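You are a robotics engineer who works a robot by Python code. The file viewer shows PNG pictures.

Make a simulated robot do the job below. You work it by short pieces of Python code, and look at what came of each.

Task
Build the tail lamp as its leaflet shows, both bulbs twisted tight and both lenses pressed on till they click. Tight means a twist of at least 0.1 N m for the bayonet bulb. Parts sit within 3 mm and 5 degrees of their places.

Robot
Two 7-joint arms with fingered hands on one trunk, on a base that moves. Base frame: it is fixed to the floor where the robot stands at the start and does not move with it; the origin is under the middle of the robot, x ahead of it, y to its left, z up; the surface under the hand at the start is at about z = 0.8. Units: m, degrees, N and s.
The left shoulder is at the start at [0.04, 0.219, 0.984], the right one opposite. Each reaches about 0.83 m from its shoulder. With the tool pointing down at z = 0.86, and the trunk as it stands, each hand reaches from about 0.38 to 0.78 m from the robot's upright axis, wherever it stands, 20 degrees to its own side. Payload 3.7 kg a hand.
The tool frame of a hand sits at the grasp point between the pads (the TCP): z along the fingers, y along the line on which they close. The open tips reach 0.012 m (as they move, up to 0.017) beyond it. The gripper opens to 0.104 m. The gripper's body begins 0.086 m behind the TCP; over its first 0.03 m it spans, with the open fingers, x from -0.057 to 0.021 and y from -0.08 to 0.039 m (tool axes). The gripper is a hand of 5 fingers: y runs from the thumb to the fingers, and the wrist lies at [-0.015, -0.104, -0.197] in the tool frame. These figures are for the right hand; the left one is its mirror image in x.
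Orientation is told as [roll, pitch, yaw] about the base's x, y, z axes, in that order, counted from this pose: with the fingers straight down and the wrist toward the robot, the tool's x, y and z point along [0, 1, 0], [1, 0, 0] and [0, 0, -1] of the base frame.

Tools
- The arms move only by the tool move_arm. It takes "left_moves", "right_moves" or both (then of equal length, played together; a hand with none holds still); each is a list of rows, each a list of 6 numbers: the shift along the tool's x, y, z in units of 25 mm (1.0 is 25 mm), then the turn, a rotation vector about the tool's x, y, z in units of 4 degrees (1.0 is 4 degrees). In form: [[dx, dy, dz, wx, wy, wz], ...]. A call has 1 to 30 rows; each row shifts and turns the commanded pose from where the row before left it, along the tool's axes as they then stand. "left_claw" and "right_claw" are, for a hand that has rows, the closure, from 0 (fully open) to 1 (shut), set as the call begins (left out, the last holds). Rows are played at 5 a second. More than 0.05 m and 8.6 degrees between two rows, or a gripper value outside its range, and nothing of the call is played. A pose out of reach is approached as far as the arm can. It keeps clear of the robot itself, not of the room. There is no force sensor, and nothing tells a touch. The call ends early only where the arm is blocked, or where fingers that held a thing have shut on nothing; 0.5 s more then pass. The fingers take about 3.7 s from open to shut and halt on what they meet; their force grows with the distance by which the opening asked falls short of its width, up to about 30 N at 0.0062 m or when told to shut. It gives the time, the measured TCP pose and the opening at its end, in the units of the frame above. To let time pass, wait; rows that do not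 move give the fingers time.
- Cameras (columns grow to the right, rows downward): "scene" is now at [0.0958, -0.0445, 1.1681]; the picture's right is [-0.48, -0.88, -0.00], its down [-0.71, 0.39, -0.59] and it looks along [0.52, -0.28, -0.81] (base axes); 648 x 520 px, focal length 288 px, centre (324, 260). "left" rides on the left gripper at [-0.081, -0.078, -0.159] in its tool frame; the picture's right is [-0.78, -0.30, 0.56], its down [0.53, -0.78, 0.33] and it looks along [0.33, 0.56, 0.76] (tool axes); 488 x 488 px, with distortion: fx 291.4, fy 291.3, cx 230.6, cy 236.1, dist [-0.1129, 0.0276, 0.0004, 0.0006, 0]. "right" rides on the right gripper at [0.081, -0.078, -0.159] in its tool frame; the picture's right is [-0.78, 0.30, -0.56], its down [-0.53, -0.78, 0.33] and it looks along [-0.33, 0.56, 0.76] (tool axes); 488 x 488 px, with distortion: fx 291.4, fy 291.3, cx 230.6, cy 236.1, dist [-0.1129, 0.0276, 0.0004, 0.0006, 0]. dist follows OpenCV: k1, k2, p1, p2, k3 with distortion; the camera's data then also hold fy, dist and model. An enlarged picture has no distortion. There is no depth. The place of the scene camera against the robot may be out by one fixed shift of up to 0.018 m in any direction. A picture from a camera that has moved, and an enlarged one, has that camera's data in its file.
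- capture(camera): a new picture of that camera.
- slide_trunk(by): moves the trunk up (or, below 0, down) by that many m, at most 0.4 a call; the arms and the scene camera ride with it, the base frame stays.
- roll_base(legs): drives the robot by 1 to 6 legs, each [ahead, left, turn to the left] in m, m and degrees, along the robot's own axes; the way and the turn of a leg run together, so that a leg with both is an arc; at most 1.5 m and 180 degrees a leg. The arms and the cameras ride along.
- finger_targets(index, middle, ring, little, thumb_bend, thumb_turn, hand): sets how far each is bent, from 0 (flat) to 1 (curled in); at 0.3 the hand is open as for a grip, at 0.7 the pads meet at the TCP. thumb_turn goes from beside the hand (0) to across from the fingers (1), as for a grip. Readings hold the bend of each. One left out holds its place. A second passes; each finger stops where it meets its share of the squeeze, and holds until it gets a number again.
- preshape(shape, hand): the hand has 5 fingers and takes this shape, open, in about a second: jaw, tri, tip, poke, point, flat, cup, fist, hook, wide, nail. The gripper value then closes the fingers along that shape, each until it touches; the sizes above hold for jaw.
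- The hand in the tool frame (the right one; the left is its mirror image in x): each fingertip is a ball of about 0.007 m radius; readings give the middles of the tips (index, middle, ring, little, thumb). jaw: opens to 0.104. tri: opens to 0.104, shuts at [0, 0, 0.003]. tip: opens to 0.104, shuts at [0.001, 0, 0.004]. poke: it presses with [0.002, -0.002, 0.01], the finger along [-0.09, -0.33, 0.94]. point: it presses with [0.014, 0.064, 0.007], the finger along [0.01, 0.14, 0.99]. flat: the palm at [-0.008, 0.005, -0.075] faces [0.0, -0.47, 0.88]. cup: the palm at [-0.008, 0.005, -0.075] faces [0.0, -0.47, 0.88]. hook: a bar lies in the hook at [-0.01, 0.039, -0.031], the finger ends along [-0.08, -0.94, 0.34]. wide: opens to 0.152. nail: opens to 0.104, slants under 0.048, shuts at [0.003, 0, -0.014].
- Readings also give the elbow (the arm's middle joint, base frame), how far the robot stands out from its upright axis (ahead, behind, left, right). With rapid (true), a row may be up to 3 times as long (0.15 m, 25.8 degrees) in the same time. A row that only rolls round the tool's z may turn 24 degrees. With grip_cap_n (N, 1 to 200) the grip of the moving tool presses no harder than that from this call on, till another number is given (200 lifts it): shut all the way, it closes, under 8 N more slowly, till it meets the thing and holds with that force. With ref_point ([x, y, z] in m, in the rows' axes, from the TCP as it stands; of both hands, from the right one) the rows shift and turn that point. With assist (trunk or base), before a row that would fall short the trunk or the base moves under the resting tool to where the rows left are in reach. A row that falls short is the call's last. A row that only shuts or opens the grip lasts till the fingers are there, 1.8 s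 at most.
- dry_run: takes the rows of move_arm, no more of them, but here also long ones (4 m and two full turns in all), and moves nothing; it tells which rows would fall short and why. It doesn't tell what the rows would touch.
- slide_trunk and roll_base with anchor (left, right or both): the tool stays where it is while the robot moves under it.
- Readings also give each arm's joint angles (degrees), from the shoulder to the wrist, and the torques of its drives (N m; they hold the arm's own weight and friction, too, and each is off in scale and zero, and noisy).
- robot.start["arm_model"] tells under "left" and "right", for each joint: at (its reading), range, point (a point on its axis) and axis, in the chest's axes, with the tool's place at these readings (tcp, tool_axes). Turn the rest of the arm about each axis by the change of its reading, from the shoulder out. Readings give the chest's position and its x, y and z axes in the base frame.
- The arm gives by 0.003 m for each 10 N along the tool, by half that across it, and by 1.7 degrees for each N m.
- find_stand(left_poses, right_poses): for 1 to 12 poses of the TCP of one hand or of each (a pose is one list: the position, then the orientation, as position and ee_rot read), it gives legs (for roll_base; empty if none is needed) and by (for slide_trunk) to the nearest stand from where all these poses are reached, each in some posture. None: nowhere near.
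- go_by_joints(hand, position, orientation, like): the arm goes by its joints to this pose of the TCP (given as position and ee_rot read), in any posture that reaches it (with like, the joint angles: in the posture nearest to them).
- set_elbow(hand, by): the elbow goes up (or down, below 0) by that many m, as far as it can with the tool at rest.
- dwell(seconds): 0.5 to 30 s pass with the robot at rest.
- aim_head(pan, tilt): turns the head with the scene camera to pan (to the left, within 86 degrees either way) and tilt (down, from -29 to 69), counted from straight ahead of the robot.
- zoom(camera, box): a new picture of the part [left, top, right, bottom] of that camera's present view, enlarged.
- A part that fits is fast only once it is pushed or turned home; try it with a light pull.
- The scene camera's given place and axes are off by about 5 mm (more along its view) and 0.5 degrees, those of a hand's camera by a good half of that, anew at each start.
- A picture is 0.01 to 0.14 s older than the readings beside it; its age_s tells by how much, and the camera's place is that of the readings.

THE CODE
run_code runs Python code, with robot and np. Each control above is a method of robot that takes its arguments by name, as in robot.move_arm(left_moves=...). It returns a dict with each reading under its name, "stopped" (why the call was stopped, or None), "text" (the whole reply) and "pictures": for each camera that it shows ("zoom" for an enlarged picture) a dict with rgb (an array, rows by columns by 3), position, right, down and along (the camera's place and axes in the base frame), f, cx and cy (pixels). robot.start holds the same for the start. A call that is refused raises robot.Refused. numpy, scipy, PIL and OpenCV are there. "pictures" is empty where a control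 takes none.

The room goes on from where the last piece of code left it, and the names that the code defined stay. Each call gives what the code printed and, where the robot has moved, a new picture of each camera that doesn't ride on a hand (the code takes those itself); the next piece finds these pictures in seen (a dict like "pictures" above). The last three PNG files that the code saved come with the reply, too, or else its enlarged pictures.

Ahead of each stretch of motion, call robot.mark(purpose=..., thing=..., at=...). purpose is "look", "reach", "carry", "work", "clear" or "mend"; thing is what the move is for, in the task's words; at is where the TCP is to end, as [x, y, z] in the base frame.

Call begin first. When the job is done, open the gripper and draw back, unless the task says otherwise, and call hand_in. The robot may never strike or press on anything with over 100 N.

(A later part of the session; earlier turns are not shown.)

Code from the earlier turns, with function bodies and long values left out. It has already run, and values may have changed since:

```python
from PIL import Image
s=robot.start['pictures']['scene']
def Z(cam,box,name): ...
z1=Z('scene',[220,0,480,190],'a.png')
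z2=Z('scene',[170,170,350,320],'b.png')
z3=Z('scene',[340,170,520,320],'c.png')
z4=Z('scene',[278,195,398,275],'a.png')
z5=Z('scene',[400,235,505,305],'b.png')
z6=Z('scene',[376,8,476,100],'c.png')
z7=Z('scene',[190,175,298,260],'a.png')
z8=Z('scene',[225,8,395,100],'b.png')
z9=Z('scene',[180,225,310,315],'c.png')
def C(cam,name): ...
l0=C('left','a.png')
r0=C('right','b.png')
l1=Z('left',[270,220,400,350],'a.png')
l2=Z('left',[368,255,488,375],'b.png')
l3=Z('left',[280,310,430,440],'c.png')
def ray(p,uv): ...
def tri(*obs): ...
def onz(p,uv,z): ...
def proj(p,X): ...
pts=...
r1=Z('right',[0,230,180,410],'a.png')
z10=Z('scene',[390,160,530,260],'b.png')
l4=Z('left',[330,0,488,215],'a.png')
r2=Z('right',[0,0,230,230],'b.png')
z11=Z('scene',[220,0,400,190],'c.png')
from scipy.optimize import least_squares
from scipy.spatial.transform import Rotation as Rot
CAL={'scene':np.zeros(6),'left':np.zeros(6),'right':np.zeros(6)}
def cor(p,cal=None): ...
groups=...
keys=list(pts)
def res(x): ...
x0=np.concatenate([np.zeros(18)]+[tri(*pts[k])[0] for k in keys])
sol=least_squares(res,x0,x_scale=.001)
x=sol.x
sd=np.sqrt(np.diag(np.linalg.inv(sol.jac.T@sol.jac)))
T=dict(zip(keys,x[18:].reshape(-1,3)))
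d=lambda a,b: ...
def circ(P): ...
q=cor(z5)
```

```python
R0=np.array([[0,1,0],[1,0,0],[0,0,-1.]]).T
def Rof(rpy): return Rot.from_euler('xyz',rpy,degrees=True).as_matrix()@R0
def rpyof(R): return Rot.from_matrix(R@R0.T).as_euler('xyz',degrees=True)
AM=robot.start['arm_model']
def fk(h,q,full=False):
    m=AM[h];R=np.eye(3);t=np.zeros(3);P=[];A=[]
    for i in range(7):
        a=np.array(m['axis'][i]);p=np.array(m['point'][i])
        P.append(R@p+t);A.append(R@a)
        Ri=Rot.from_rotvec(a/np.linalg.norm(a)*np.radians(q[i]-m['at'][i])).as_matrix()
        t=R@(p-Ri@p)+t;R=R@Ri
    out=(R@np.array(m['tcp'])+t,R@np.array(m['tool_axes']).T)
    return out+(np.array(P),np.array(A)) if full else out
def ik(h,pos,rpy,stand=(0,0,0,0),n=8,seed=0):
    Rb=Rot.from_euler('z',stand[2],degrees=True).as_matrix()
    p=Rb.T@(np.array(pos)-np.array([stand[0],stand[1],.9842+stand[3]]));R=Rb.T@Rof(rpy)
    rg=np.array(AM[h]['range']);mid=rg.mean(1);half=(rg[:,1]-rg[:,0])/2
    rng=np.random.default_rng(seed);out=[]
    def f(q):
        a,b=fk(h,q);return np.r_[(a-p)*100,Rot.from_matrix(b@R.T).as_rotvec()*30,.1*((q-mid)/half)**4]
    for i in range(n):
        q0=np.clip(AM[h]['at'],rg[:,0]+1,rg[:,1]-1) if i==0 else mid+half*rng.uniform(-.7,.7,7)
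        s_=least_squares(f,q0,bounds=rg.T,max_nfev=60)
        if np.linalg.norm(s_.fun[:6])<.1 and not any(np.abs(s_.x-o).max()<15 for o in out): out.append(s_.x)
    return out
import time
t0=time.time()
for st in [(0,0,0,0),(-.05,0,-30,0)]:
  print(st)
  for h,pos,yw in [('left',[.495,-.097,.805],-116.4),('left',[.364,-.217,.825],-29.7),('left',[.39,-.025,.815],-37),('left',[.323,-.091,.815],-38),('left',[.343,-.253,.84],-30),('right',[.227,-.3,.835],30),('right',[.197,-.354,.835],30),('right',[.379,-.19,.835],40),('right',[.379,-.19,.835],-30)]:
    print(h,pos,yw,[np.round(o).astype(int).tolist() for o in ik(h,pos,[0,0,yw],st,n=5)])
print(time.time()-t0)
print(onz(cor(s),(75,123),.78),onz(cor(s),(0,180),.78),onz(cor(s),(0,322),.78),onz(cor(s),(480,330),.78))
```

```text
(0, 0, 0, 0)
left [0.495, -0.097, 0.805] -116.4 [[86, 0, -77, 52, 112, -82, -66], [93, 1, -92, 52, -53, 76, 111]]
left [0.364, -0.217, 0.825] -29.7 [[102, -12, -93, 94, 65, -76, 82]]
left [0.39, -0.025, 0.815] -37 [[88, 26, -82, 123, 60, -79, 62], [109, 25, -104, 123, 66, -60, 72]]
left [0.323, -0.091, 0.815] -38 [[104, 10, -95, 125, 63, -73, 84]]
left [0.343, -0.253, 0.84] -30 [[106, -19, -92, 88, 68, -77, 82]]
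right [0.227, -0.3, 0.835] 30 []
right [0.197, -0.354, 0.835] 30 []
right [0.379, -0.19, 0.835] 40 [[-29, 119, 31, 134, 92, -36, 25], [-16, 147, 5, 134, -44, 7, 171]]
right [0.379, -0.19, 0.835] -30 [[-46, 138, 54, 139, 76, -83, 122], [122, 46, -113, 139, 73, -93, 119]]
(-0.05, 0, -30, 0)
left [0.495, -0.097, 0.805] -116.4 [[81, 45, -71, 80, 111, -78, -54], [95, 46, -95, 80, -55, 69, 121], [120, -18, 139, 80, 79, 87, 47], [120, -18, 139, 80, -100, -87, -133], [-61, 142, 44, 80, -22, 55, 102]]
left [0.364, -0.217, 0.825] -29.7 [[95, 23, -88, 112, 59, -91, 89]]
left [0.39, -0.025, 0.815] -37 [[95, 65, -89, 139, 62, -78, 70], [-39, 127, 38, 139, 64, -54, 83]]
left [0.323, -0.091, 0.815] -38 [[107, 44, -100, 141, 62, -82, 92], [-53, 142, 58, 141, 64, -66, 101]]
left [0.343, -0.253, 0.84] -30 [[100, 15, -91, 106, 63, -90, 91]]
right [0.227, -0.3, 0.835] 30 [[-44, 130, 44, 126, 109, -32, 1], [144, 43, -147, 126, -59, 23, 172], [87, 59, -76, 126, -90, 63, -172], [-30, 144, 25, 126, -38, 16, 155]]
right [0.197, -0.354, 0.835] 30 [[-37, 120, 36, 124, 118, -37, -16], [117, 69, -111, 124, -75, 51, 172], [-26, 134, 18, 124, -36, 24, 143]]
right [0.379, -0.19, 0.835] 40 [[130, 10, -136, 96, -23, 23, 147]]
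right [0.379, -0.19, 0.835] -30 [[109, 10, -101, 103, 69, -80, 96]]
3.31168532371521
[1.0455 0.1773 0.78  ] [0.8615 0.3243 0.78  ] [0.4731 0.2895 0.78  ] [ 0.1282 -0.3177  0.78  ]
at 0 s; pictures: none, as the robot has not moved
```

```python
def ik1(h,pos,rpy,stand,q0):
    Rb=Rot.from_euler('z',stand[2],degrees=True).as_matrix()
    p=Rb.T@(np.array(pos)-np.array([stand[0],stand[1],.9842+stand[3]]));R=Rb.T@Rof(rpy)
    rg=np.array(AM[h]['range']);mid=rg.mean(1);half=(rg[:,1]-rg[:,0])/2
    def f(q):
        a,b=fk(h,q);return np.r_[(a-p)*100,Rot.from_matrix(b@R.T).as_rotvec()*30,.1*((q-mid)/half)**8,(q-q0)*.0005]
    s_=least_squares(f,np.clip(q0,rg[:,0]+1,rg[:,1]-1),bounds=rg.T,max_nfev=80)
    return s_.x,np.linalg.norm(s_.fun[:6]),fk(h,s_.x,True)[2][3]
LP=[([.495,-.097,.805],-116.4),([.364,-.217,.825],-29.7),([.39,-.025,.815],-37),([.323,-.091,.815],-38),([.343,-.253,.84],-30)]
RP=[([.197,-.354,.835],60),([.227,-.3,.835],60),([.227,-.3,.89],60),([.379,-.19,.89],60),([.379,-.19,.835],60),([.379,-.19,.835],30),([.379,-.19,.835],0),([.379,-.19,.835],-30),([.379,-.19,.835],-60)]
for st in [(-.075,-.075,-30,0),(-.09,0.0,-30,0),(-.09,0.0,-30,-.08),(-.09,0.0,-30,.08),(-.07,0.03,-30,0)]:
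    print(st)
    for h,PP in (('left',LP),('right',RP)):
        q=np.array(AM[h]['at'])
        for pos,yw in PP:
            q,e,el=ik1(h,pos,[0,0,yw],st,q);print(' ',h,pos,yw,np.round(q).astype(int),round(e,2),el.round(2))
```

```text
(-0.075, -0.075, -30, 0)
  left [0.495, -0.097, 0.805] -116.4 [ 71  51 -55  79 107 -89 -60] 0.0 [ 0.24  0.46 -0.06]
  left [0.364, -0.217, 0.825] -29.7 [ 89  37 -81 123  57 -93  82] 0.0 [ 0.3  0.4 -0. ]
  left [0.39, -0.025, 0.815] -37 [ 88  83 -80 139  67 -71  53] 0.0 [0.1  0.53 0.  ]
  left [0.323, -0.091, 0.815] -38 [ 70  61 -60 144  61 -93  68] 1.16 [ 0.2   0.49 -0.05]
  left [0.343, -0.253, 0.84] -30 [ 98  30 -88 119  62 -91  88] 0.0 [0.32 0.36 0.04]
  right [0.197, -0.354, 0.835] 60 [-51 133  51 117 138 -43 -48] 0.0 [ 0.23 -0.44  0.13]
  right [0.227, -0.3, 0.835] 60 [-57 142  59 116 132 -39 -36] 0.0 [ 0.26 -0.4   0.14]
  right [0.227, -0.3, 0.89] 60 [-54 141  65 113 135 -47 -34] 0.0 [ 0.25 -0.4   0.15]
  right [0.379, -0.19, 0.89] 60 [-66 147  77 107 123 -39 -24] 11.66 [ 0.29 -0.37  0.11]
  right [0.379, -0.19, 0.835] 60 [-66 147  70 110 122 -32 -26] 12.31 [ 0.29 -0.37  0.11]
  right [0.379, -0.19, 0.835] 30 [-66 147  71 116  87 -33  30] 11.42 [ 0.29 -0.37  0.11]
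  right [0.379, -0.19, 0.835] 0 [-66 147  74 121  69 -47  70] 13.02 [ 0.29 -0.37  0.11]
  right [0.379, -0.19, 0.835] -30 [-66 147  76 123  67 -63  97] 16.39 [ 0.29 -0.37  0.11]
  right [0.379, -0.19, 0.835] -60 [-66 147  78 123  73 -76 120] 20.42 [ 0.29 -0.37  0.11]
(-0.09, 0.0, -30, 0)
  left [0.495, -0.097, 0.805] -116.4 [ 75  38 -56  67 101 -89 -60] 0.0 [ 0.29  0.4  -0.06]
  left [0.364, -0.217, 0.825] -29.7 [ 88  25 -80 107  54 -92  78] 0.0 [ 0.34  0.34 -0.01]
  left [0.39, -0.025, 0.815] -37 [ 86  66 -79 131  62 -77  60] 0.0 [ 0.19  0.5  -0.01]
  left [0.323, -0.091, 0.815] -38 [ 93  49 -87 135  59 -85  79] 0.0 [0.26 0.45 0.01]
  left [0.343, -0.253, 0.84] -30 [101  18 -93 101  63 -85  85] 0.0 [0.34 0.3  0.06]
  right [0.197, -0.354, 0.835] 60 [-53 130  49 104 144 -52 -63] 0.0 [ 0.22 -0.45  0.12]
  right [0.227, -0.3, 0.835] 60 [-56 138  53 105 142 -46 -55] 0.0 [ 0.25 -0.42  0.13]
  right [0.227, -0.3, 0.89] 60 [-54 137  60 103 143 -54 -50] 0.0 [ 0.24 -0.42  0.14]
  right [0.379, -0.19, 0.89] 60 [-66 147  74  98 130 -45 -37] 9.28 [ 0.29 -0.37  0.11]
  right [0.379, -0.19, 0.835] 60 [-66 147  67 101 131 -37 -40] 9.87 [ 0.3  -0.37  0.11]
  right [0.379, -0.19, 0.835] 30 [-66 147  69 107  97 -34  15] 8.3 [ 0.29 -0.37  0.11]
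  right [0.379, -0.19, 0.835] 0 [-66 147  71 113  72 -46  62] 9.35 [ 0.29 -0.37  0.11]
  right [0.379, -0.19, 0.835] -30 [-66 147  73 117  67 -62  91] 12.5 [ 0.29 -0.37  0.11]
  right [0.379, -0.19, 0.835] -60 [-66 147  76 117  72 -76 115] 16.55 [ 0.29 -0.37  0.11]
(-0.09, 0.0, -30, -0.08)
  left [0.495, -0.097, 0.805] -116.4 [ 87  37 -63  63 108 -93 -57] 0.0 [ 0.3  0.4 -0. ]
  left [0.364, -0.217, 0.825] -29.7 [104  24 -85 103  69 -90  78] 0.0 [0.33 0.34 0.07]
  left [0.39, -0.025, 0.815] -37 [106  64 -85 127  77 -81  58] 0.0 [0.19 0.5  0.04]
  left [0.323, -0.091, 0.815] -38 [113  48 -90 131  76 -83  76] 0.0 [0.25 0.44 0.09]
  left [0.343, -0.253, 0.84] -30 [115  17 -96  97  77 -83  81] 0.0 [0.32 0.3  0.13]
  right [0.197, -0.354, 0.835] 60 [-50 129  59 100 144 -64 -55] 0.0 [ 0.21 -0.45  0.13]
  right [0.227, -0.3, 0.835] 60 [-53 137  63 101 143 -58 -48] 0.0 [ 0.24 -0.42  0.14]
  right [0.227, -0.3, 0.89] 60 [-52 138  71  96 143 -67 -44] 0.0 [ 0.24 -0.42  0.15]
  right [0.379, -0.19, 0.89] 60 [-66 147  85  93 129 -54 -32] 9.57 [ 0.29 -0.37  0.11]
  right [0.379, -0.19, 0.835] 60 [-66 147  78  96 130 -48 -35] 9.23 [ 0.29 -0.37  0.11]
  right [0.379, -0.19, 0.835] 30 [-66 147  80 103 103 -45  11] 7.6 [ 0.29 -0.37  0.11]
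  right [0.379, -0.19, 0.835] 0 [-66 147  82 109  81 -55  54] 8.67 [ 0.29 -0.37  0.11]
  right [0.379, -0.19, 0.835] -30 [-66 147  84 113  73 -70  85] 11.91 [ 0.29 -0.37  0.11]
  right [0.379, -0.19, 0.835] -60 [-66 147  86 114  76 -84 109] 16.13 [ 0.29 -0.37  0.11]
(-0.09, 0.0, -30, 0.08)
  left [0.495, -0.097, 0.805] -116.4 [ 65  36 -52  65  96 -84 -65] 0.0 [ 0.28  0.4  -0.1 ]
  left [0.364, -0.217, 0.825] -29.7 [ 68  23 -72 107  36 -94  72] 0.0 [ 0.32  0.33 -0.11]
  left [0.39, -0.025, 0.815] -37 [ 54  63 -61 131  45 -77  57] 0.0 [ 0.18  0.5  -0.09]
  left [0.323, -0.091, 0.815] -38 [ 65  48 -75 134  40 -88  73] 0.0 [ 0.25  0.44 -0.09]
  left [0.343, -0.253, 0.84] -30 [ 82  18 -86 102  46 -89  83] 0.0 [ 0.34  0.3  -0.04]
  right [0.197, -0.354, 0.835] 60 [ 46  43 -35 105  91 -90 -44] 0.0 [ 0.22 -0.43 -0.15]
  right [0.227, -0.3, 0.835] 60 [ 53  39 -46 106  89 -84 -36] 0.0 [ 0.25 -0.41 -0.14]
  right [0.227, -0.3, 0.89] 60 [ 64  41 -51 106  96 -84 -32] 0.0 [ 0.27 -0.41 -0.1 ]
  right [0.379, -0.19, 0.89] 60 [ 76  11 -63  74  89 -78 -32] 0.0 [ 0.35 -0.26 -0.07]
  right [0.379, -0.19, 0.835] 60 [ 71  11 -66  74  87 -73 -35] 0.0 [ 0.34 -0.26 -0.09]
  right [0.379, -0.19, 0.835] 30 [ 68  15 -65  89  63 -70   6] 0.0 [ 0.33 -0.28 -0.11]
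  right [0.379, -0.19, 0.835] 0 [ 68  12 -69  96  43 -81  44] 0.0 [ 0.33 -0.26 -0.11]
  right [0.379, -0.19, 0.835] -30 [ 81   7 -85  93  44 -90  84] 0.0 [ 0.35 -0.23 -0.05]
  right [0.379, -0.19, 0.835] -60 [  96   -4 -104   81   65  -93  117] 0.0 [ 0.35 -0.17  0.03]
(-0.07, 0.03, -30, 0)
  left [0.495, -0.097, 0.805] -116.4 [ 74  35 -55  69  99 -87 -55] 0.0 [ 0.3   0.39 -0.06]
  left [0.364, -0.217, 0.825] -29.7 [ 90  19 -83 103  55 -93  81] 0.0 [0.35 0.3  0.  ]
  left [0.39, -0.025, 0.815] -37 [ 90  59 -83 132  60 -80  68] 0.0 [0.22 0.48 0.  ]
  left [0.323, -0.091, 0.815] -38 [ 97  41 -91 133  60 -85  86] 0.0 [0.29 0.41 0.03]
  left [0.343, -0.253, 0.84] -30 [103  12 -95  97  65 -84  88] 0.0 [0.35 0.27 0.07]
  right [0.197, -0.354, 0.835] 60 [-51 126  47 103 144 -56 -67] 0.0 [ 0.2  -0.47  0.11]
  right [0.227, -0.3, 0.835] 60 [-54 133  50 106 144 -49 -59] 0.0 [ 0.23 -0.44  0.13]
  right [0.227, -0.3, 0.89] 60 [-51 132  57 103 144 -57 -54] 0.0 [ 0.22 -0.44  0.13]
  right [0.379, -0.19, 0.89] 60 [-66 147  74  95 132 -49 -40] 6.66 [ 0.29 -0.37  0.11]
  right [0.379, -0.19, 0.835] 60 [-66 147  66  98 134 -41 -44] 7.21 [ 0.3  -0.37  0.11]
  right [0.379, -0.19, 0.835] 30 [-66 147  68 105 101 -36  10] 5.42 [ 0.29 -0.37  0.11]
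  right [0.379, -0.19, 0.835] 0 [-66 147  70 112  74 -47  59] 6.38 [ 0.29 -0.37  0.11]
  right [0.379, -0.19, 0.835] -30 [-66 147  73 116  67 -64  90] 9.56 [ 0.29 -0.37  0.11]
  right [0.379, -0.19, 0.835] -60 [-66 147  75 117  72 -79 114] 13.67 [ 0.29 -0.37  0.11]
at 0 s; pictures: none, as the robot has not moved
```

```python
for st in [(-.08,-.02,-30,0),(-.09,-.04,-30,0)]:
    print(st)
    for h,PP in (('left',LP),('right',RP)):
        q=np.array(AM[h]['at']) if h=='left' else np.array([60,40,-45,105,90,-90,-40])
        for pos,yw in PP:
            q,e,el=ik1(h,pos,[0,0,yw],st,q);print(' ',h,pos,yw,np.round(q).astype(int),round(e,2),el.round(2))
print(robot.find_stand(left_poses=[p+[0,0,y] for p,y in LP],right_poses=[p+[0,0,y] for p,y in RP[:1]+RP[3:7]])['text'])
print([m for m in dir(robot) if not m.startswith('_')])
```

```text
(-0.08, -0.02, -30, 0)
  left [0.495, -0.097, 0.805] -116.4 [ 73  42 -56  72 103 -89 -58] 0.0 [ 0.28  0.42 -0.06]
  left [0.364, -0.217, 0.825] -29.7 [ 89  28 -82 112  55 -93  81] 0.0 [ 0.33  0.35 -0.  ]
  left [0.39, -0.025, 0.815] -37 [ 87  70 -80 135  63 -76  60] 0.0 [ 0.17  0.51 -0.  ]
  left [0.323, -0.091, 0.815] -38 [ 94  52 -88 139  60 -85  80] 0.0 [0.25 0.46 0.02]
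  left [0.343, -0.253, 0.84] -30 [103  21 -94 107  64 -85  88] 0.0 [0.34 0.32 0.06]
  right [0.197, -0.354, 0.835] 60 [ 65  50 -48 109 104 -85 -34] 0.0 [ 0.24 -0.45 -0.08]
  right [0.227, -0.3, 0.835] 60 [ 71  43 -56 110 100 -81 -26] 0.0 [ 0.27 -0.42 -0.07]
  right [0.227, -0.3, 0.89] 60 [ 81  42 -58 107 107 -83 -24] 0.0 [ 0.28 -0.42 -0.03]
  right [0.379, -0.19, 0.89] 60 [ 89  11 -68  75  99 -77 -26] 0.0 [ 0.35 -0.26  0.  ]
  right [0.379, -0.19, 0.835] 60 [ 84  12 -71  78  97 -72 -27] 0.0 [ 0.35 -0.27 -0.03]
  right [0.379, -0.19, 0.835] 30 [ 84  16 -73  92  75 -69  15] 0.0 [ 0.35 -0.28 -0.03]
  right [0.379, -0.19, 0.835] 0 [ 88  13 -78  98  59 -79  55] 0.0 [ 0.35 -0.27 -0.01]
  right [0.379, -0.19, 0.835] -30 [100   5 -92  94  63 -87  91] 0.0 [ 0.35 -0.23  0.06]
  right [0.379, -0.19, 0.835] -60 [ 111   -7 -105   83   81  -92  117] 0.0 [ 0.33 -0.16  0.11]
(-0.09, -0.04, -30, 0)
  left [0.495, -0.097, 0.805] -116.4 [ 73  44 -56  71 104 -89 -61] 0.0 [ 0.27  0.43 -0.06]
  left [0.364, -0.217, 0.825] -29.7 [ 88  32 -80 114  55 -93  79] 0.0 [ 0.32  0.37 -0.01]
  left [0.39, -0.025, 0.815] -37 [ 86  75 -78 134  64 -74  56] 0.0 [ 0.14  0.52 -0.  ]
  left [0.323, -0.091, 0.815] -38 [ 92  58 -84 140  60 -84  76] 0.0 [0.23 0.48 0.01]
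  left [0.343, -0.253, 0.84] -30 [101  25 -93 110  63 -86  87] 0.0 [0.33 0.34 0.06]
  right [0.197, -0.354, 0.835] 60 [ 66  47 -49 110 102 -85 -31] 0.0 [ 0.25 -0.44 -0.08]
  right [0.227, -0.3, 0.835] 60 [ 71  39 -57 109  98 -80 -23] 0.0 [ 0.29 -0.4  -0.07]
  right [0.227, -0.3, 0.89] 60 [ 81  39 -59 107 105 -82 -21] 0.0 [ 0.3  -0.4  -0.03]
  right [0.379, -0.19, 0.89] 60 [ 89   7 -68  73  98 -77 -25] 0.0 [ 0.36 -0.24  0.  ]
  right [0.379, -0.19, 0.835] 60 [ 84   9 -72  75  96 -72 -26] 0.0 [ 0.36 -0.25 -0.03]
  right [0.379, -0.19, 0.835] 30 [ 84  12 -74  89  74 -69  16] 0.0 [ 0.35 -0.26 -0.02]
  right [0.379, -0.19, 0.835] 0 [ 88   9 -79  95  59 -79  56] 0.0 [ 0.36 -0.25 -0.  ]
  right [0.379, -0.19, 0.835] -30 [100   1 -93  91  63 -87  91] 0.0 [ 0.35 -0.2   0.06]
  right [0.379, -0.19, 0.835] -60 [ 110  -10 -104   78   80  -94  116] 0.0 [ 0.33 -0.14  0.1 ]
legs: []
by: 0.0
['Refused', 'start']
at 0 s; pictures: scene
```

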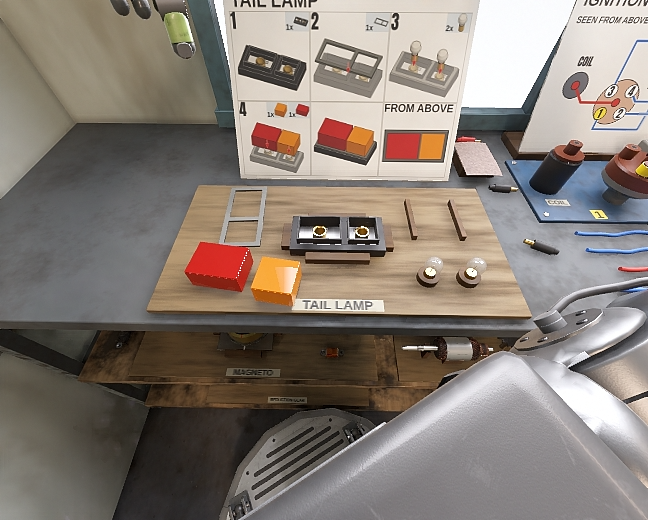

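```python
S=dict(robot.start)
def upd(r,show=True,h=None):
    S.update({k:v for k,v in r.items() if k!='pictures'})
    if show:
        print('stopped',r['stopped'],'t',r.get('time_s'))
        for hh in ([h] if h else ['left','right']):
            print(hh,r[hh+'_position'],r[hh+'_ee_rot'],'gap',r[hh+'_finger_gap'],'q',r[hh+'_joint angles'],'tau',r[hh+'_joint torques'])
    return r
robot.mark(purpose='reach',thing='gasket',at=[0.24,-0.286,1.106])
r=upd(robot.roll_base(legs=[[-0.08,-0.032,-30]]))
print(r['text'])
robot.mark(purpose='look',thing='tail lamp parts',at=list(S['left_position']))
r=upd(robot.aim_head(pan=0,tilt=48),False)
```

```text
stopped None t 2.3
left [0.2398, -0.2856, 1.1063] [0.1, 0.0, -29.9] gap 0.1038 q [120.0, -2.0, -62.0, 76.0, 75.2, -115.3, 73.0] tau [12.41, 4.73, 4.45, -1.9, -0.46, 0.37, -0.07]
right [-0.0544, -0.5978, 1.1199] [0.1, 0.1, -30.0] gap 0.1038 q [14.3, 108.1, 35.0, 85.5, 106.0, -102.0, 6.0] tau [4.34, 11.71, 3.7, -1.26, 0.08, 0.68, -0.2]
time_s: 2.3
left_position: [0.2398, -0.2856, 1.1063]
left_ee_rot: [0.1, 0.0, -29.9]
left_finger_gap: 0.1038
left_shape: jaw
left_bend: [0.3, 0.3, 0.3, 0.3, 0.3, 0.97]
left_fingertips: [[-0.0053, 0.0581, 0.0024], [0.0107, 0.0594, 0.0045], [0.0275, 0.0602, 0.0004], [0.0422, 0.0564, -0.019], [-0.0006, -0.0582, 0.0023]]
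left_joint angles: [120.0, -2.0, -62.0, 76.0, 75.2, -115.3, 73.0]
left_joint torques: [12.41, 4.73, 4.45, -1.9, -0.46, 0.37, -0.07]
left_elbow: [0.2775, 0.005, 1.1484]
right_position: [-0.0544, -0.5978, 1.1199]
right_ee_rot: [0.1, 0.1, -30.0]
right_finger_gap: 0.1038
right_shape: jaw
right_bend: [0.3, 0.3, 0.3, 0.3, 0.3, 0.97]
right_fingertips: [[0.0058, 0.0583, 0.0035], [-0.0108, 0.0591, 0.0036], [-0.0276, 0.0587, -0.0004], [-0.0429, 0.0568, -0.0189], [-0.0001, -0.0587, 0.002]]
right_joint angles: [14.3, 108.1, 35.0, 85.5, 106.0, -102.0, 6.0]
right_joint torques: [4.34, 11.71, 3.7, -1.26, 0.08, 0.68, -0.2]
right_elbow: [-0.3203, -0.4687, 1.0942]
trunk travel left (down, up): [-0.221, 0.251]
robot x, y, heading: [-0.0889, -0.0109, -30.0]
stands out: [0.495, 0.43, 0.277, 0.584]
chest position: [-0.088, -0.011, 0.9832]
chest axes: [[0.8663, -0.4995, 0.0], [0.4995, 0.8663, 0.0027], [-0.0014, -0.0023, 1.0]]
head pan, tilt: [-28.8, 53.7]
at 4 s; pictures: scene
```

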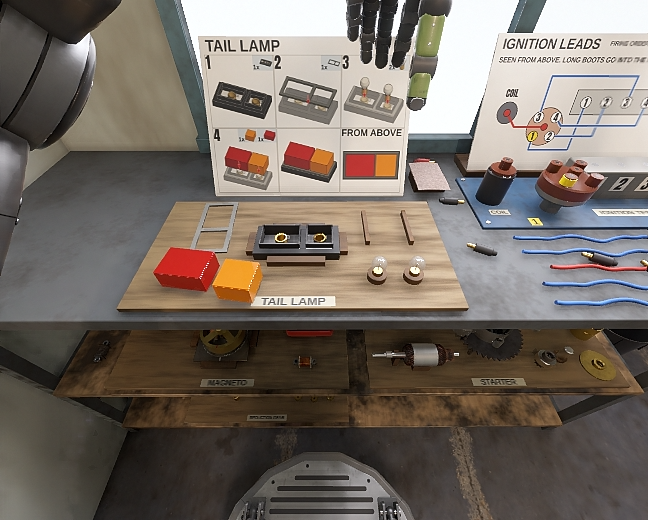

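```python
def Z(cam,box,name=None):
    r=robot.zoom(camera=cam,box=[int(round(b)) for b in box]); p=r['pictures']['zoom']; p['cam']=cam
    if name: Image.fromarray(p['rgb']).save(name)
    return p
def C(cam,name=None):
    r=robot.capture(camera=cam); p=r['pictures'][cam]; p['cam']=cam
    if name: Image.fromarray(p['rgb']).save(name)
    return p
def ZA(cam,X,half,name=None,full=None):
    p=full or C(cam);q=cor(p);c=proj(q,np.array(X));dist=(np.array(X)-q['position'])@q['along']
    w=half*p['f']/dist;H,W=p['rgb'].shape[:2];h=w*H/W
    return Z(cam,[max(0,c[0]-w),max(0,c[1]-h),min(W,c[0]+w),min(H,c[1]+h)],name)
sB=C('scene');lB=C('left','a.png')
print({k:v for k,v in sB.items() if k!='rgb'})
zB1=ZA('scene',[.364,-.217,.81],.105,'b.png',sB)
lB1=ZA('left',[.364,-.217,.81],.11,'c.png',lB)
```

```text
{'position': array([ 0.0109, -0.0687,  1.1771]), 'right': array([-0.5003, -0.8659, -0.0025]), 'down': array([-0.6429,  0.3734, -0.6687]), 'along': array([ 0.58  , -0.3329, -0.7435]), 'f': 288.3, 'cx': 324.0, 'cy': 260.0, 'age_s': 0.04, 'cam': 'scene'}
at 4 s; pictures: a.png, b.png, c.png
```

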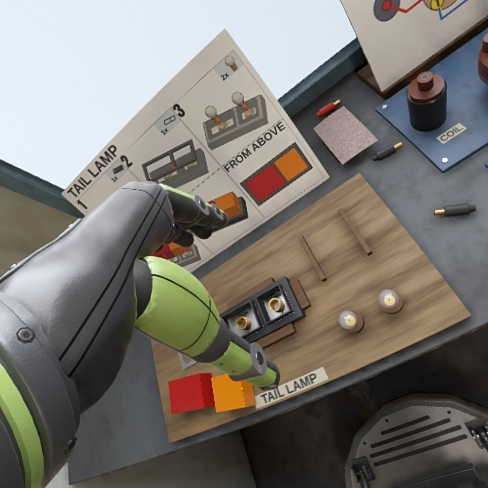

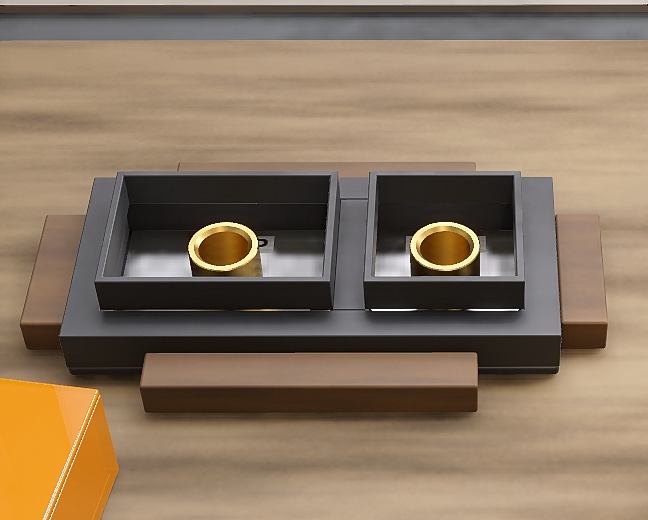

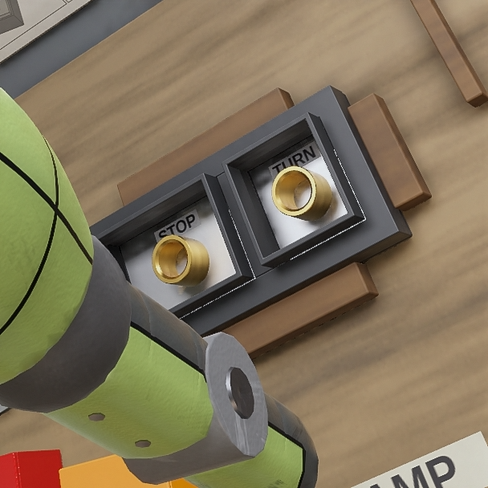

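```python
zB2=ZA('scene',[.212,-.327,.815],.085,'a.png',sB)
lB2=ZA('left',[.212,-.327,.815],.065,'b.png',lB)
zB3=ZA('scene',[.42,-.07,.80],.125,'c.png',sB)
```

```text
at 4 s; pictures: a.png, b.png, c.png
```

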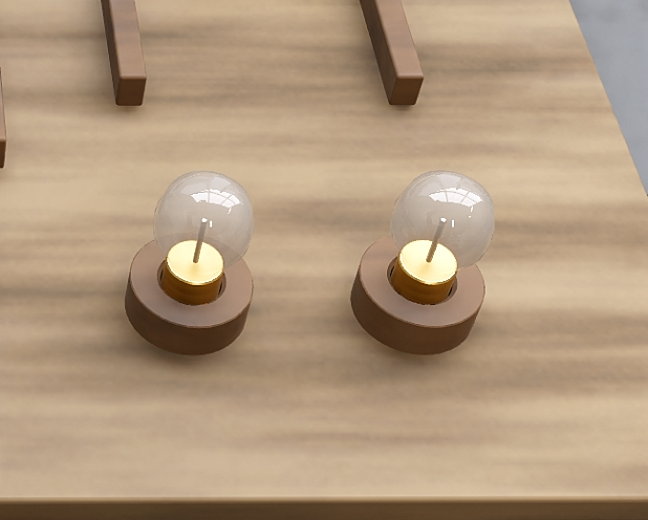

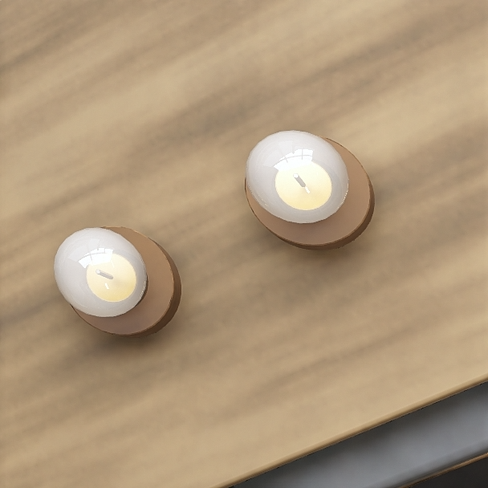

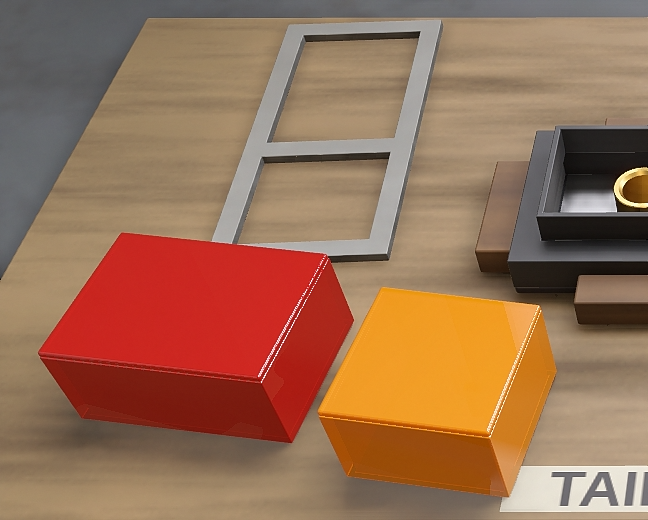

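```python
def add(p,**kw):
    for k,uv in kw.items(): pts[k]=tuple(pts.get(k,()))+((p,uv),)
for p in [s,z1,z2,z3,z4,z5,z6,z7,z8,z9,z10,z11,l0,l1,l2,l3,l4,r0,r1,r2]: p['stand']=0
add(z4,c2FR=(534,162),c2NR=(549,286),s2=(455.5,241),hFR=(560,164),hNR=(584,343))
add(z5,u1cap=(190,271),u1fil=(210,232),u2cap=(443.5,274),u2fil=(473,235))
add(zB1,c1FL=(118,171),c1FR=(339,172),c1NR=(333,281),c1NL=(95,281),c2FL=(370,171),c2FR=(521,171),c2NR=(525,281),c2NL=(364,281),hFL=(94,177),hFR=(553,177),hNR=(562,336),hNL=(60,336),s1=(223.5,246),s2=(445,246))
add(lB1,hFR=(330,85),hNR=(398,236),c2FR=(309,112),c2NR=(355,217),c2NL=(263,267),c2FL=(223,161),c1FR=(204,172),c1NR=(243,277),s1=(173,259),s2=(293,191))
add(zB2,u1cap=(195.5,261),u1fil=(204,221),u2cap=(428.5,261),u2fil=(443,221),k3=(118,78),k4=(147,78),k7=(396,77),k8=(424,77))
add(lB2,u1cap=(111.5,278),u1fil=(100,272.5),u2cap=(303.5,186),u2fil=(297.5,177.5))
add(zB3,gFL=(289,24),gFR=(442,20),gNR=(387,254),gb1=(305,35),gb2=(420,32),gb3=(394,138),gb4=(267,142),gs1=(261,157),gs2=(391,153),gs3=(370,239),bFL=(147,18),rFL=(121,233),rFR=(329,254),rNR=(259,380),rNL=(38,354),aFL=(383,287),aFR=(541,305),aNR=(490,435),aNL=(318,414))
def ckey(p): return (p['cam'],)+tuple(np.round(p['position'],4))
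XS={}  # per shot corrections
CAL['srob']=np.zeros(3);CAL['stand0']=np.zeros(3)
def cor(p,cal=None,xs=None):
    cal=cal or CAL; xs=XS if xs is None else xs
    c=cal[p['cam']]+xs.get(ckey(p),0)
    R=np.stack([p['right'],p['down'],p['along']],1)
    pos=p['position']+R@c[:3]
    R2=R@Rot.from_rotvec(c[3:]).as_matrix()
    st=p.get('stand',1)
    if p['cam']=='scene': pos=pos+Rot.from_euler('z',0 if st==0 else -30,degrees=True).apply(cal['srob'])
    if st==0:
        Rz=Rot.from_rotvec([0,0,cal['stand0'][2]]).as_matrix();pos=Rz@pos+np.r_[cal['stand0'][:2],0];R2=Rz@R2
    q={k:v for k,v in p.items()};q['position']=pos;q['right'],q['down'],q['along']=R2.T
    return q
def bundle(verbose=True):
    global T
    keys=[k for k in pts if len(pts[k])>1]
    shots=sorted({ckey(p) for k in keys for p,_ in pts[k]})
    groups=[[k for k in keys if k[0]=='g'],[k for k in keys if k[0]=='c'],[k for k in keys if k[0] in 'ra'],[k for k in keys if k[0]=='k'],[k for k in keys if k[0]=='b'],[k for k in keys if k[0]=='h'],['s1','s2'],['u1cap','u2cap'],['u1fil','u2fil']]
    gi=[[keys.index(k) for k in g] for g in groups]
    ob={}
    for i,k in enumerate(keys):
        for p,uv in pts[k]:
            e=ob.setdefault(id(p),[p,[],[]]);e[1].append(i);e[2].append(uv)
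    n0=24+6*len(shots);rd=np.radians
    sig=np.r_[[.004,.004,.006],[rd(.4)]*3,([.002,.002,.003]+[rd(.25)]*3)*2,[.007]*3,.001,.001,rd(.1),([.0004]*3+[rd(.07)]*3)*len(shots)]
    def un(x):
        return {'scene':x[:6],'left':x[6:12],'right':x[12:18],'srob':x[18:21],'stand0':x[21:24]},dict(zip(shots,x[24:n0].reshape(-1,6))),x[n0:].reshape(-1,3)
    def res(x):
        cal,xs,X=un(x);r=[x[:n0]/sig]
        for p,ii,uv in ob.values(): r.append(((proj(cor(p,cal,xs),X[ii])-np.array(uv))/.8).ravel())
        for g in gi: r.append((X[g,2]-X[g,2].mean())/.0002)
        return np.concatenate(r)
    x0=np.r_[np.zeros(n0),np.concatenate([tri(*pts[k])[0] for k in keys])]
    sol=least_squares(res,x0,x_scale=.001,loss='soft_l1',f_scale=2)
    cal,xs,X=un(sol.x);CAL.update(cal);XS.update(xs);T=dict(zip(keys,X))
    sd=np.sqrt(np.diag(np.linalg.inv(sol.jac.T@sol.jac)))
    print('cost',sol.cost,len(sol.fun)-len(x0),'max',np.abs(sol.fun).max())
    for i,n in enumerate(['scene','left','right']): print(n,cal[n][:3]*1000,np.degrees(cal[n][3:]),'sd',sd[6*i:6*i+3]*1000)
    print(cal['srob']*1000,cal['stand0']*1000)
    if verbose:
        for i,k in enumerate(keys):
            if k[0] not in 'Lkx':print(k,T[k],(sd[n0+3*i:n0+3+3*i]*1000).round(1))
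bundle()
```

```text
cost 79.9067271654209 213 max 4.15563130372675
scene [ 1.1566 -0.7156 -1.8581] [ 0.2501  0.0135 -0.2401] sd [2.0535 2.8643 3.5891]
left [ 0.2277 -1.1652 -3.4633] [ 0.0721  0.1141 -0.043 ] sd [1.5477 1.7314 2.2514]
right [-1.6148 -0.5226  2.9474] [-0.1842  0.1309 -0.1256] sd [1.9282 1.631  2.4006]
[-0.1847 -1.3839  3.8641] [0.2107 0.2758 0.2018]
gFL [ 0.5735 -0.1031  0.8063] [3.6 2.2 3.7]
gFR [ 0.5424 -0.1643  0.8062] [3.5 2.1 3.7]
gNR [ 0.4097 -0.0983  0.8062] [2.7 2.  3.7]
gb1 [ 0.5621 -0.107   0.8062] [3.5 2.2 3.7]
gb2 [ 0.5385 -0.1533  0.8063] [3.4 2.1 3.7]
gb3 [ 0.4738 -0.1211  0.8062] [3.1 2.  3.7]
gb4 [ 0.4975 -0.0742  0.8062] [3.2 2.2 3.7]
gs1 [ 0.4896 -0.0703  0.8062] [3.1 2.1 3.7]
gs2 [ 0.4659 -0.117   0.8062] [3.  2.  3.7]
gs3 [ 0.421  -0.0947  0.8062] [2.8 2.  3.7]
gs4 [ 0.4447 -0.0477  0.8063] [2.9 2.1 3.7]
hFL [ 0.4322 -0.1701  0.8208] [2.9 1.9 3.6]
hNL [ 0.3686 -0.1344  0.8208] [2.5 1.8 3.6]
c1FL [ 0.4169 -0.1744  0.8327] [2.8 1.9 3.5]
c1FR [ 0.3819 -0.2361  0.8325] [2.6 1.8 3.5]
c1NR [ 0.3381 -0.2109  0.8327] [2.4 1.7 3.5]
c1NL [ 0.373  -0.1495  0.8328] [2.6 1.8 3.5]
c2FL [ 0.3767 -0.2451  0.8327] [2.6 1.8 3.5]
c2NL [ 0.3326 -0.2197  0.8328] [2.4 1.7 3.5]
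s1 [ 0.3776 -0.1927  0.8233] [2.6 1.8 3.6]
rFL [ 0.4337 -0.017   0.8374] [2.8 2.2 3.5]
rFR [ 0.3869 -0.0784  0.8374] [2.6 2.  3.5]
rNR [ 0.3416 -0.0434  0.8374] [2.4 2.  3.5]
rNL [0.3889 0.0172 0.8373] [2.6 2.2 3.5]
aFL [ 0.3616 -0.0899  0.8374] [2.5 1.9 3.5]
aFR [ 0.3268 -0.1339  0.8374] [2.4 1.8 3.5]
aNR [ 0.2839 -0.1002  0.8373] [2.2 1.8 3.5]
aNL [ 0.319  -0.0559  0.8373] [2.3 1.9 3.5]
bFL [ 0.6169 -0.0482  0.802 ] [3.9 2.5 3.7]
bFR [ 0.3459 -0.5228  0.802 ] [2.8 2.7 3.7]
c2FR [ 0.3525 -0.287   0.8327] [2.5 1.8 3.5]
c2NR [ 0.3088 -0.2618  0.8328] [2.3 1.8 3.5]
s2 [ 0.3431 -0.2534  0.8233] [2.5 1.8 3.6]
hFR [ 0.3566 -0.302   0.8208] [2.6 1.9 3.6]
hNR [ 0.2934 -0.2655  0.821 ] [2.3 1.8 3.6]
u1cap [ 0.2291 -0.2994  0.8215] [2.1 1.8 3.6]
u1fil [ 0.2291 -0.2994  0.8374] [2.1 1.8 3.5]
u2cap [ 0.1992 -0.3521  0.8215] [2.  1.9 3.6]
u2fil [ 0.199  -0.3522  0.8374] [2.  1.9 3.5]
at 4 s; pictures: none, as the robot has not moved
```

```python
from scipy.spatial.transform import Slerp
CMD={}
def sync(h): CMD[h]=(np.array(S[h+'_position'],float),Rof(S[h+'_ee_rot']))
def pose(h): return np.array(S[h+'_position'],float),Rof(S[h+'_ee_rot'])
sync('left');sync('right')
def path(h,wps,step=.035,ang=7.5,blend=.04,n=None,start=None):
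    p0,Rr=start or CMD[h]
    P=[p0]+[np.array(w[0],float) for w in wps];Rs=[Rr]+[(w[1] if np.shape(w[1])==(3,3) else Rof(w[1])) for w in wps]
    rots=Rot.from_matrix(np.array(Rs));k=step/np.radians(ang)
    L=np.array([max(np.linalg.norm(P[i+1]-P[i]),k*(rots[i].inv()*rots[i+1]).magnitude(),1e-6) for i in range(len(wps))])
    cs=np.r_[0,np.cumsum(L)];N=600;u=np.linspace(0,cs[-1],N)
    X=np.stack([np.interp(u,cs,np.array(P)[:,j]) for j in range(3)],1)
    V=(Slerp(cs,rots)(u)*rots[0].inv()).as_rotvec()
    Y=np.c_[X,V]
    if len(wps)>1 and blend>0:
        m=min(N-2,max(1,int(blend/cs[-1]*N)));ker=np.hanning(2*m+1);ker/=ker.sum()
        E=np.r_[2*Y[0]-Y[m:0:-1],Y,2*Y[-1]-Y[-2:-m-2:-1]]
        Y=np.stack([np.convolve(E[:,j],ker,'valid') for j in range(6)],1)
    dY=np.diff(Y,axis=0);c=np.r_[0,np.cumsum(np.maximum(np.linalg.norm(dY[:,:3],axis=1),k*np.linalg.norm(dY[:,3:],axis=1))+1e-12)]
    if n is None: n=max(2,int(np.ceil(c[-1]/step+2)))
    w=np.minimum(np.minimum(np.arange(1,n+1),np.arange(n,0,-1))/3,1);t=np.cumsum(w)/w.sum()*c[-1]
    Yk=np.stack([np.interp(t,c,Y[:,j]) for j in range(6)],1)
    return [(y[:3],(Rot.from_rotvec(y[3:])*rots[0]).as_matrix()) for y in Yk]
def rows(h,poses):
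    p,R=CMD[h];out=[]
    for p2,R2 in poses:
        out.append(np.r_[R.T@(p2-p)/.025,np.degrees(Rot.from_matrix(R.T@R2).as_rotvec())/4].round(5).tolist());p,R=p2,R2
    return out
def dry(h,poses):
    r=robot.dry_run(**{h+'_moves':rows(h,poses)});print(len(poses),r['text']);return r
def play(h,poses,claw=None,show=True,**kw):
    a={h+'_moves':rows(h,poses)}
    if claw is not None:a[h+'_claw']=float(claw)
    r=upd(robot.move_arm(**a,**kw),show,h);CMD[h]=poses[-1]
    p,R=pose(h)
    if show: print(' meas-cmd mm',((p-CMD[h][0])*1000).round(1),'deg',np.degrees(Rot.from_matrix(R@CMD[h][1].T).as_rotvec()).round(2),'bend',r[h+'_bend'],'\n tips',r[h+'_fingertips'],'chest',r['chest position'])
    return r
def mark(pu,th,at): robot.mark(purpose=pu,thing=th,at=[round(float(a),4) for a in at])
gc=(T['gFL']+T['gNR'])/2;print(gc)
pp=path('left',[([gc[0]-.004,gc[1]+.0,.93],[0,0,-116.5]),([gc[0]-.002,gc[1]+.001,.86],[0,0,-116.5])],blend=.06)
dry('left',pp);print(np.array(rows('left',pp)).round(2))
```

```text
[ 0.4916 -0.1007  0.8062]
16 every row is in reach
left fingertips at the last pose, as now bent (base frame): [[0.457, -0.148, 0.857], [0.471, -0.157, 0.856], [0.486, -0.165, 0.86], [0.501, -0.169, 0.879], [0.514, -0.046, 0.858]]
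[[ 0.31  0.13  0.19 -0.   -0.    0.59]
 [ 0.63  0.24  0.39 -0.   -0.    1.19]
 [ 0.97  0.28  0.58 -0.   -0.    1.78]
 [ 1.    0.16  0.58 -0.   -0.    1.78]
 [ 1.01  0.04  0.58 -0.   -0.    1.78]
 [ 1.01 -0.09  0.58 -0.   -0.    1.78]
 [ 0.99 -0.21  0.58 -0.   -0.    1.78]
 [ 0.96 -0.34  0.58 -0.   -0.    1.78]
 [ 0.91 -0.45  0.58 -0.   -0.    1.78]
 [ 0.85 -0.56  0.58 -0.   -0.    1.78]
 [ 0.77 -0.66  0.58 -0.   -0.    1.78]
 [ 0.68 -0.75  0.59 -0.   -0.    1.78]
 [ 0.54 -0.76  0.87 -0.   -0.    1.61]
 [ 0.15 -0.26  1.28 -0.   -0.    0.47]
 [ 0.02 -0.03  0.88 -0.   -0.    0.01]
 [ 0.01 -0.01  0.44  0.    0.    0.  ]]
at 4 s; pictures: scene
```

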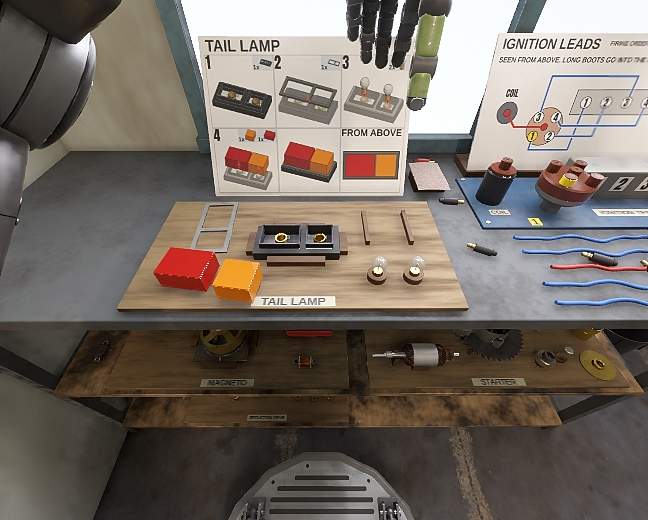

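```python
mark('reach','gasket',pp[-1][0])
r=play('left',pp,claw=.17)
sC=C('scene');lC=C('left','a.png')
zC1=ZA('scene',[.49,-.1,.83],.11,'b.png',sC)
lC1=ZA('left',[.49,-.1,.806],.10,'c.png',lC)
```

```text
stopped None t 7.8
left [0.4884, -0.0982, 0.8609] [0.1, 0.1, -116.6] gap 0.0873 q [81.3, 40.3, -58.3, 69.7, 106.0, -91.8, -55.4] tau [15.24, 2.28, 5.45, 0.97, 0.54, 0.57, -0.07]
 meas-cmd mm [-1.2  1.5  0.9] deg [ 0.04 -0.13 -0.1 ] bend [0.37, 0.37, 0.37, 0.37, 0.36, 0.98] 
 tips [[-0.0059, 0.0502, 0.0045], [0.0114, 0.0499, 0.0042], [0.0264, 0.0509, 0.0001], [0.0429, 0.0512, -0.0161], [0.0003, -0.0507, 0.0031]] chest [-0.0858, -0.011, 0.9826]
at 8 s; pictures: scene, a.png, b.png, c.png
```

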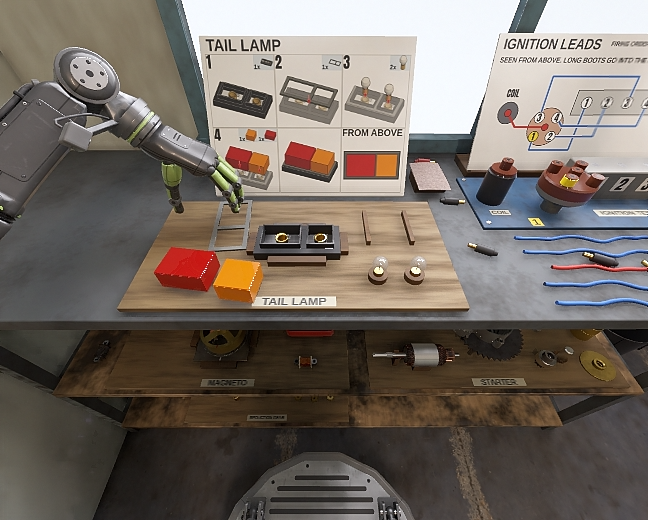

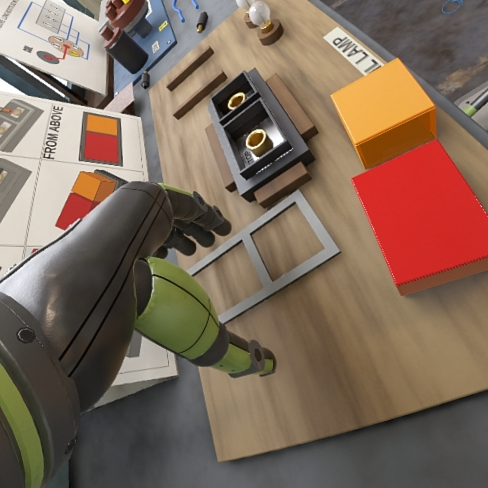

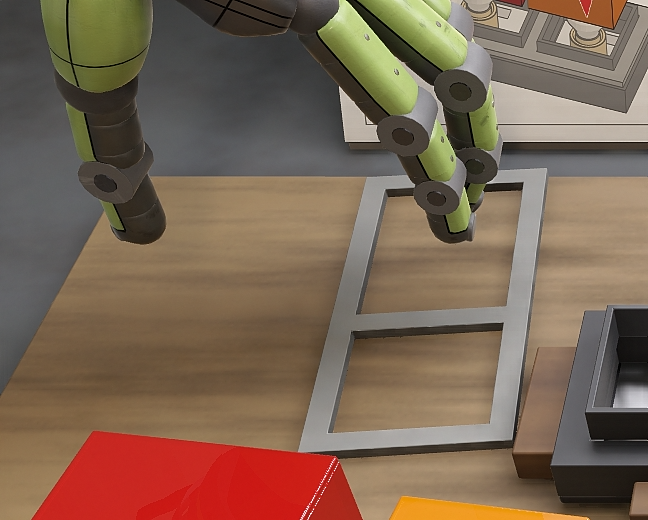

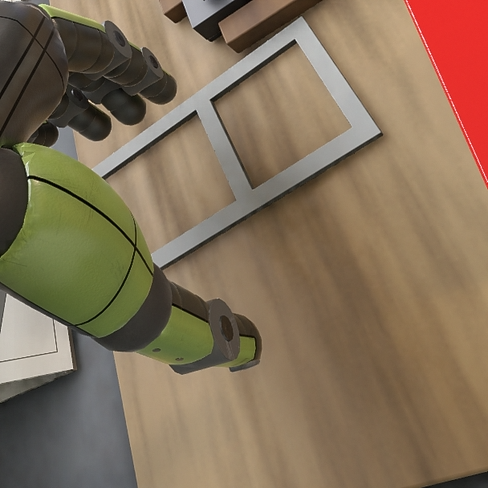

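```python
lC2=ZA('left',[.375,-.20,.82],.075,'a.png',lC)
lC3=ZA('left',[.36,-.055,.83],.085,'b.png',lC)
df=np.abs(sC['rgb'].astype(int)-sB['rgb'].astype(int)).clip(0,80)*3
Image.fromarray(df.astype(np.uint8)[150:340,100:500]).resize((1200,570)).save('c.png')
for k,uv in dict(gFL=(367,177),gFR=(546,168),gNR=(512,440),gNL=(298,450)).items(): print(k,onz(cor(zC1),uv,.8062))
for k,uv in dict(gNR=(302,16),gNL=(383,133),gs1=(251,190),gs2=(209,99),gs3=(296,39),gs4=(351,127)).items(): print(k,onz(cor(lC1),uv,.8062))
print(proj(cor(zC1),np.array([T['rFL'],T['rFR'],T['aFL'],T['hFL'],T['c1NL']])))
```

```text
gFL [ 0.5642 -0.1298  0.8062]
gFR [ 0.5355 -0.1917  0.8062]
gNR [ 0.4006 -0.13    0.8062]
gNL [ 0.4307 -0.0682  0.8062]
gNR [ 0.3915 -0.1372  0.8062]
gNL [ 0.4206 -0.0728  0.8062]
gs1 [ 0.4716 -0.1067  0.8062]
gs2 [ 0.4489 -0.1551  0.8062]
gs3 [ 0.4025 -0.1326  0.8062]
gs4 [ 0.425  -0.0853  0.8062]
[[ 93.8113 432.2246]
 [340.0195 456.6887]
 [403.66   496.9987]
 [584.8682 310.4717]
 [585.6772 412.6696]]
at 8 s; pictures: a.png, b.png, c.png
```

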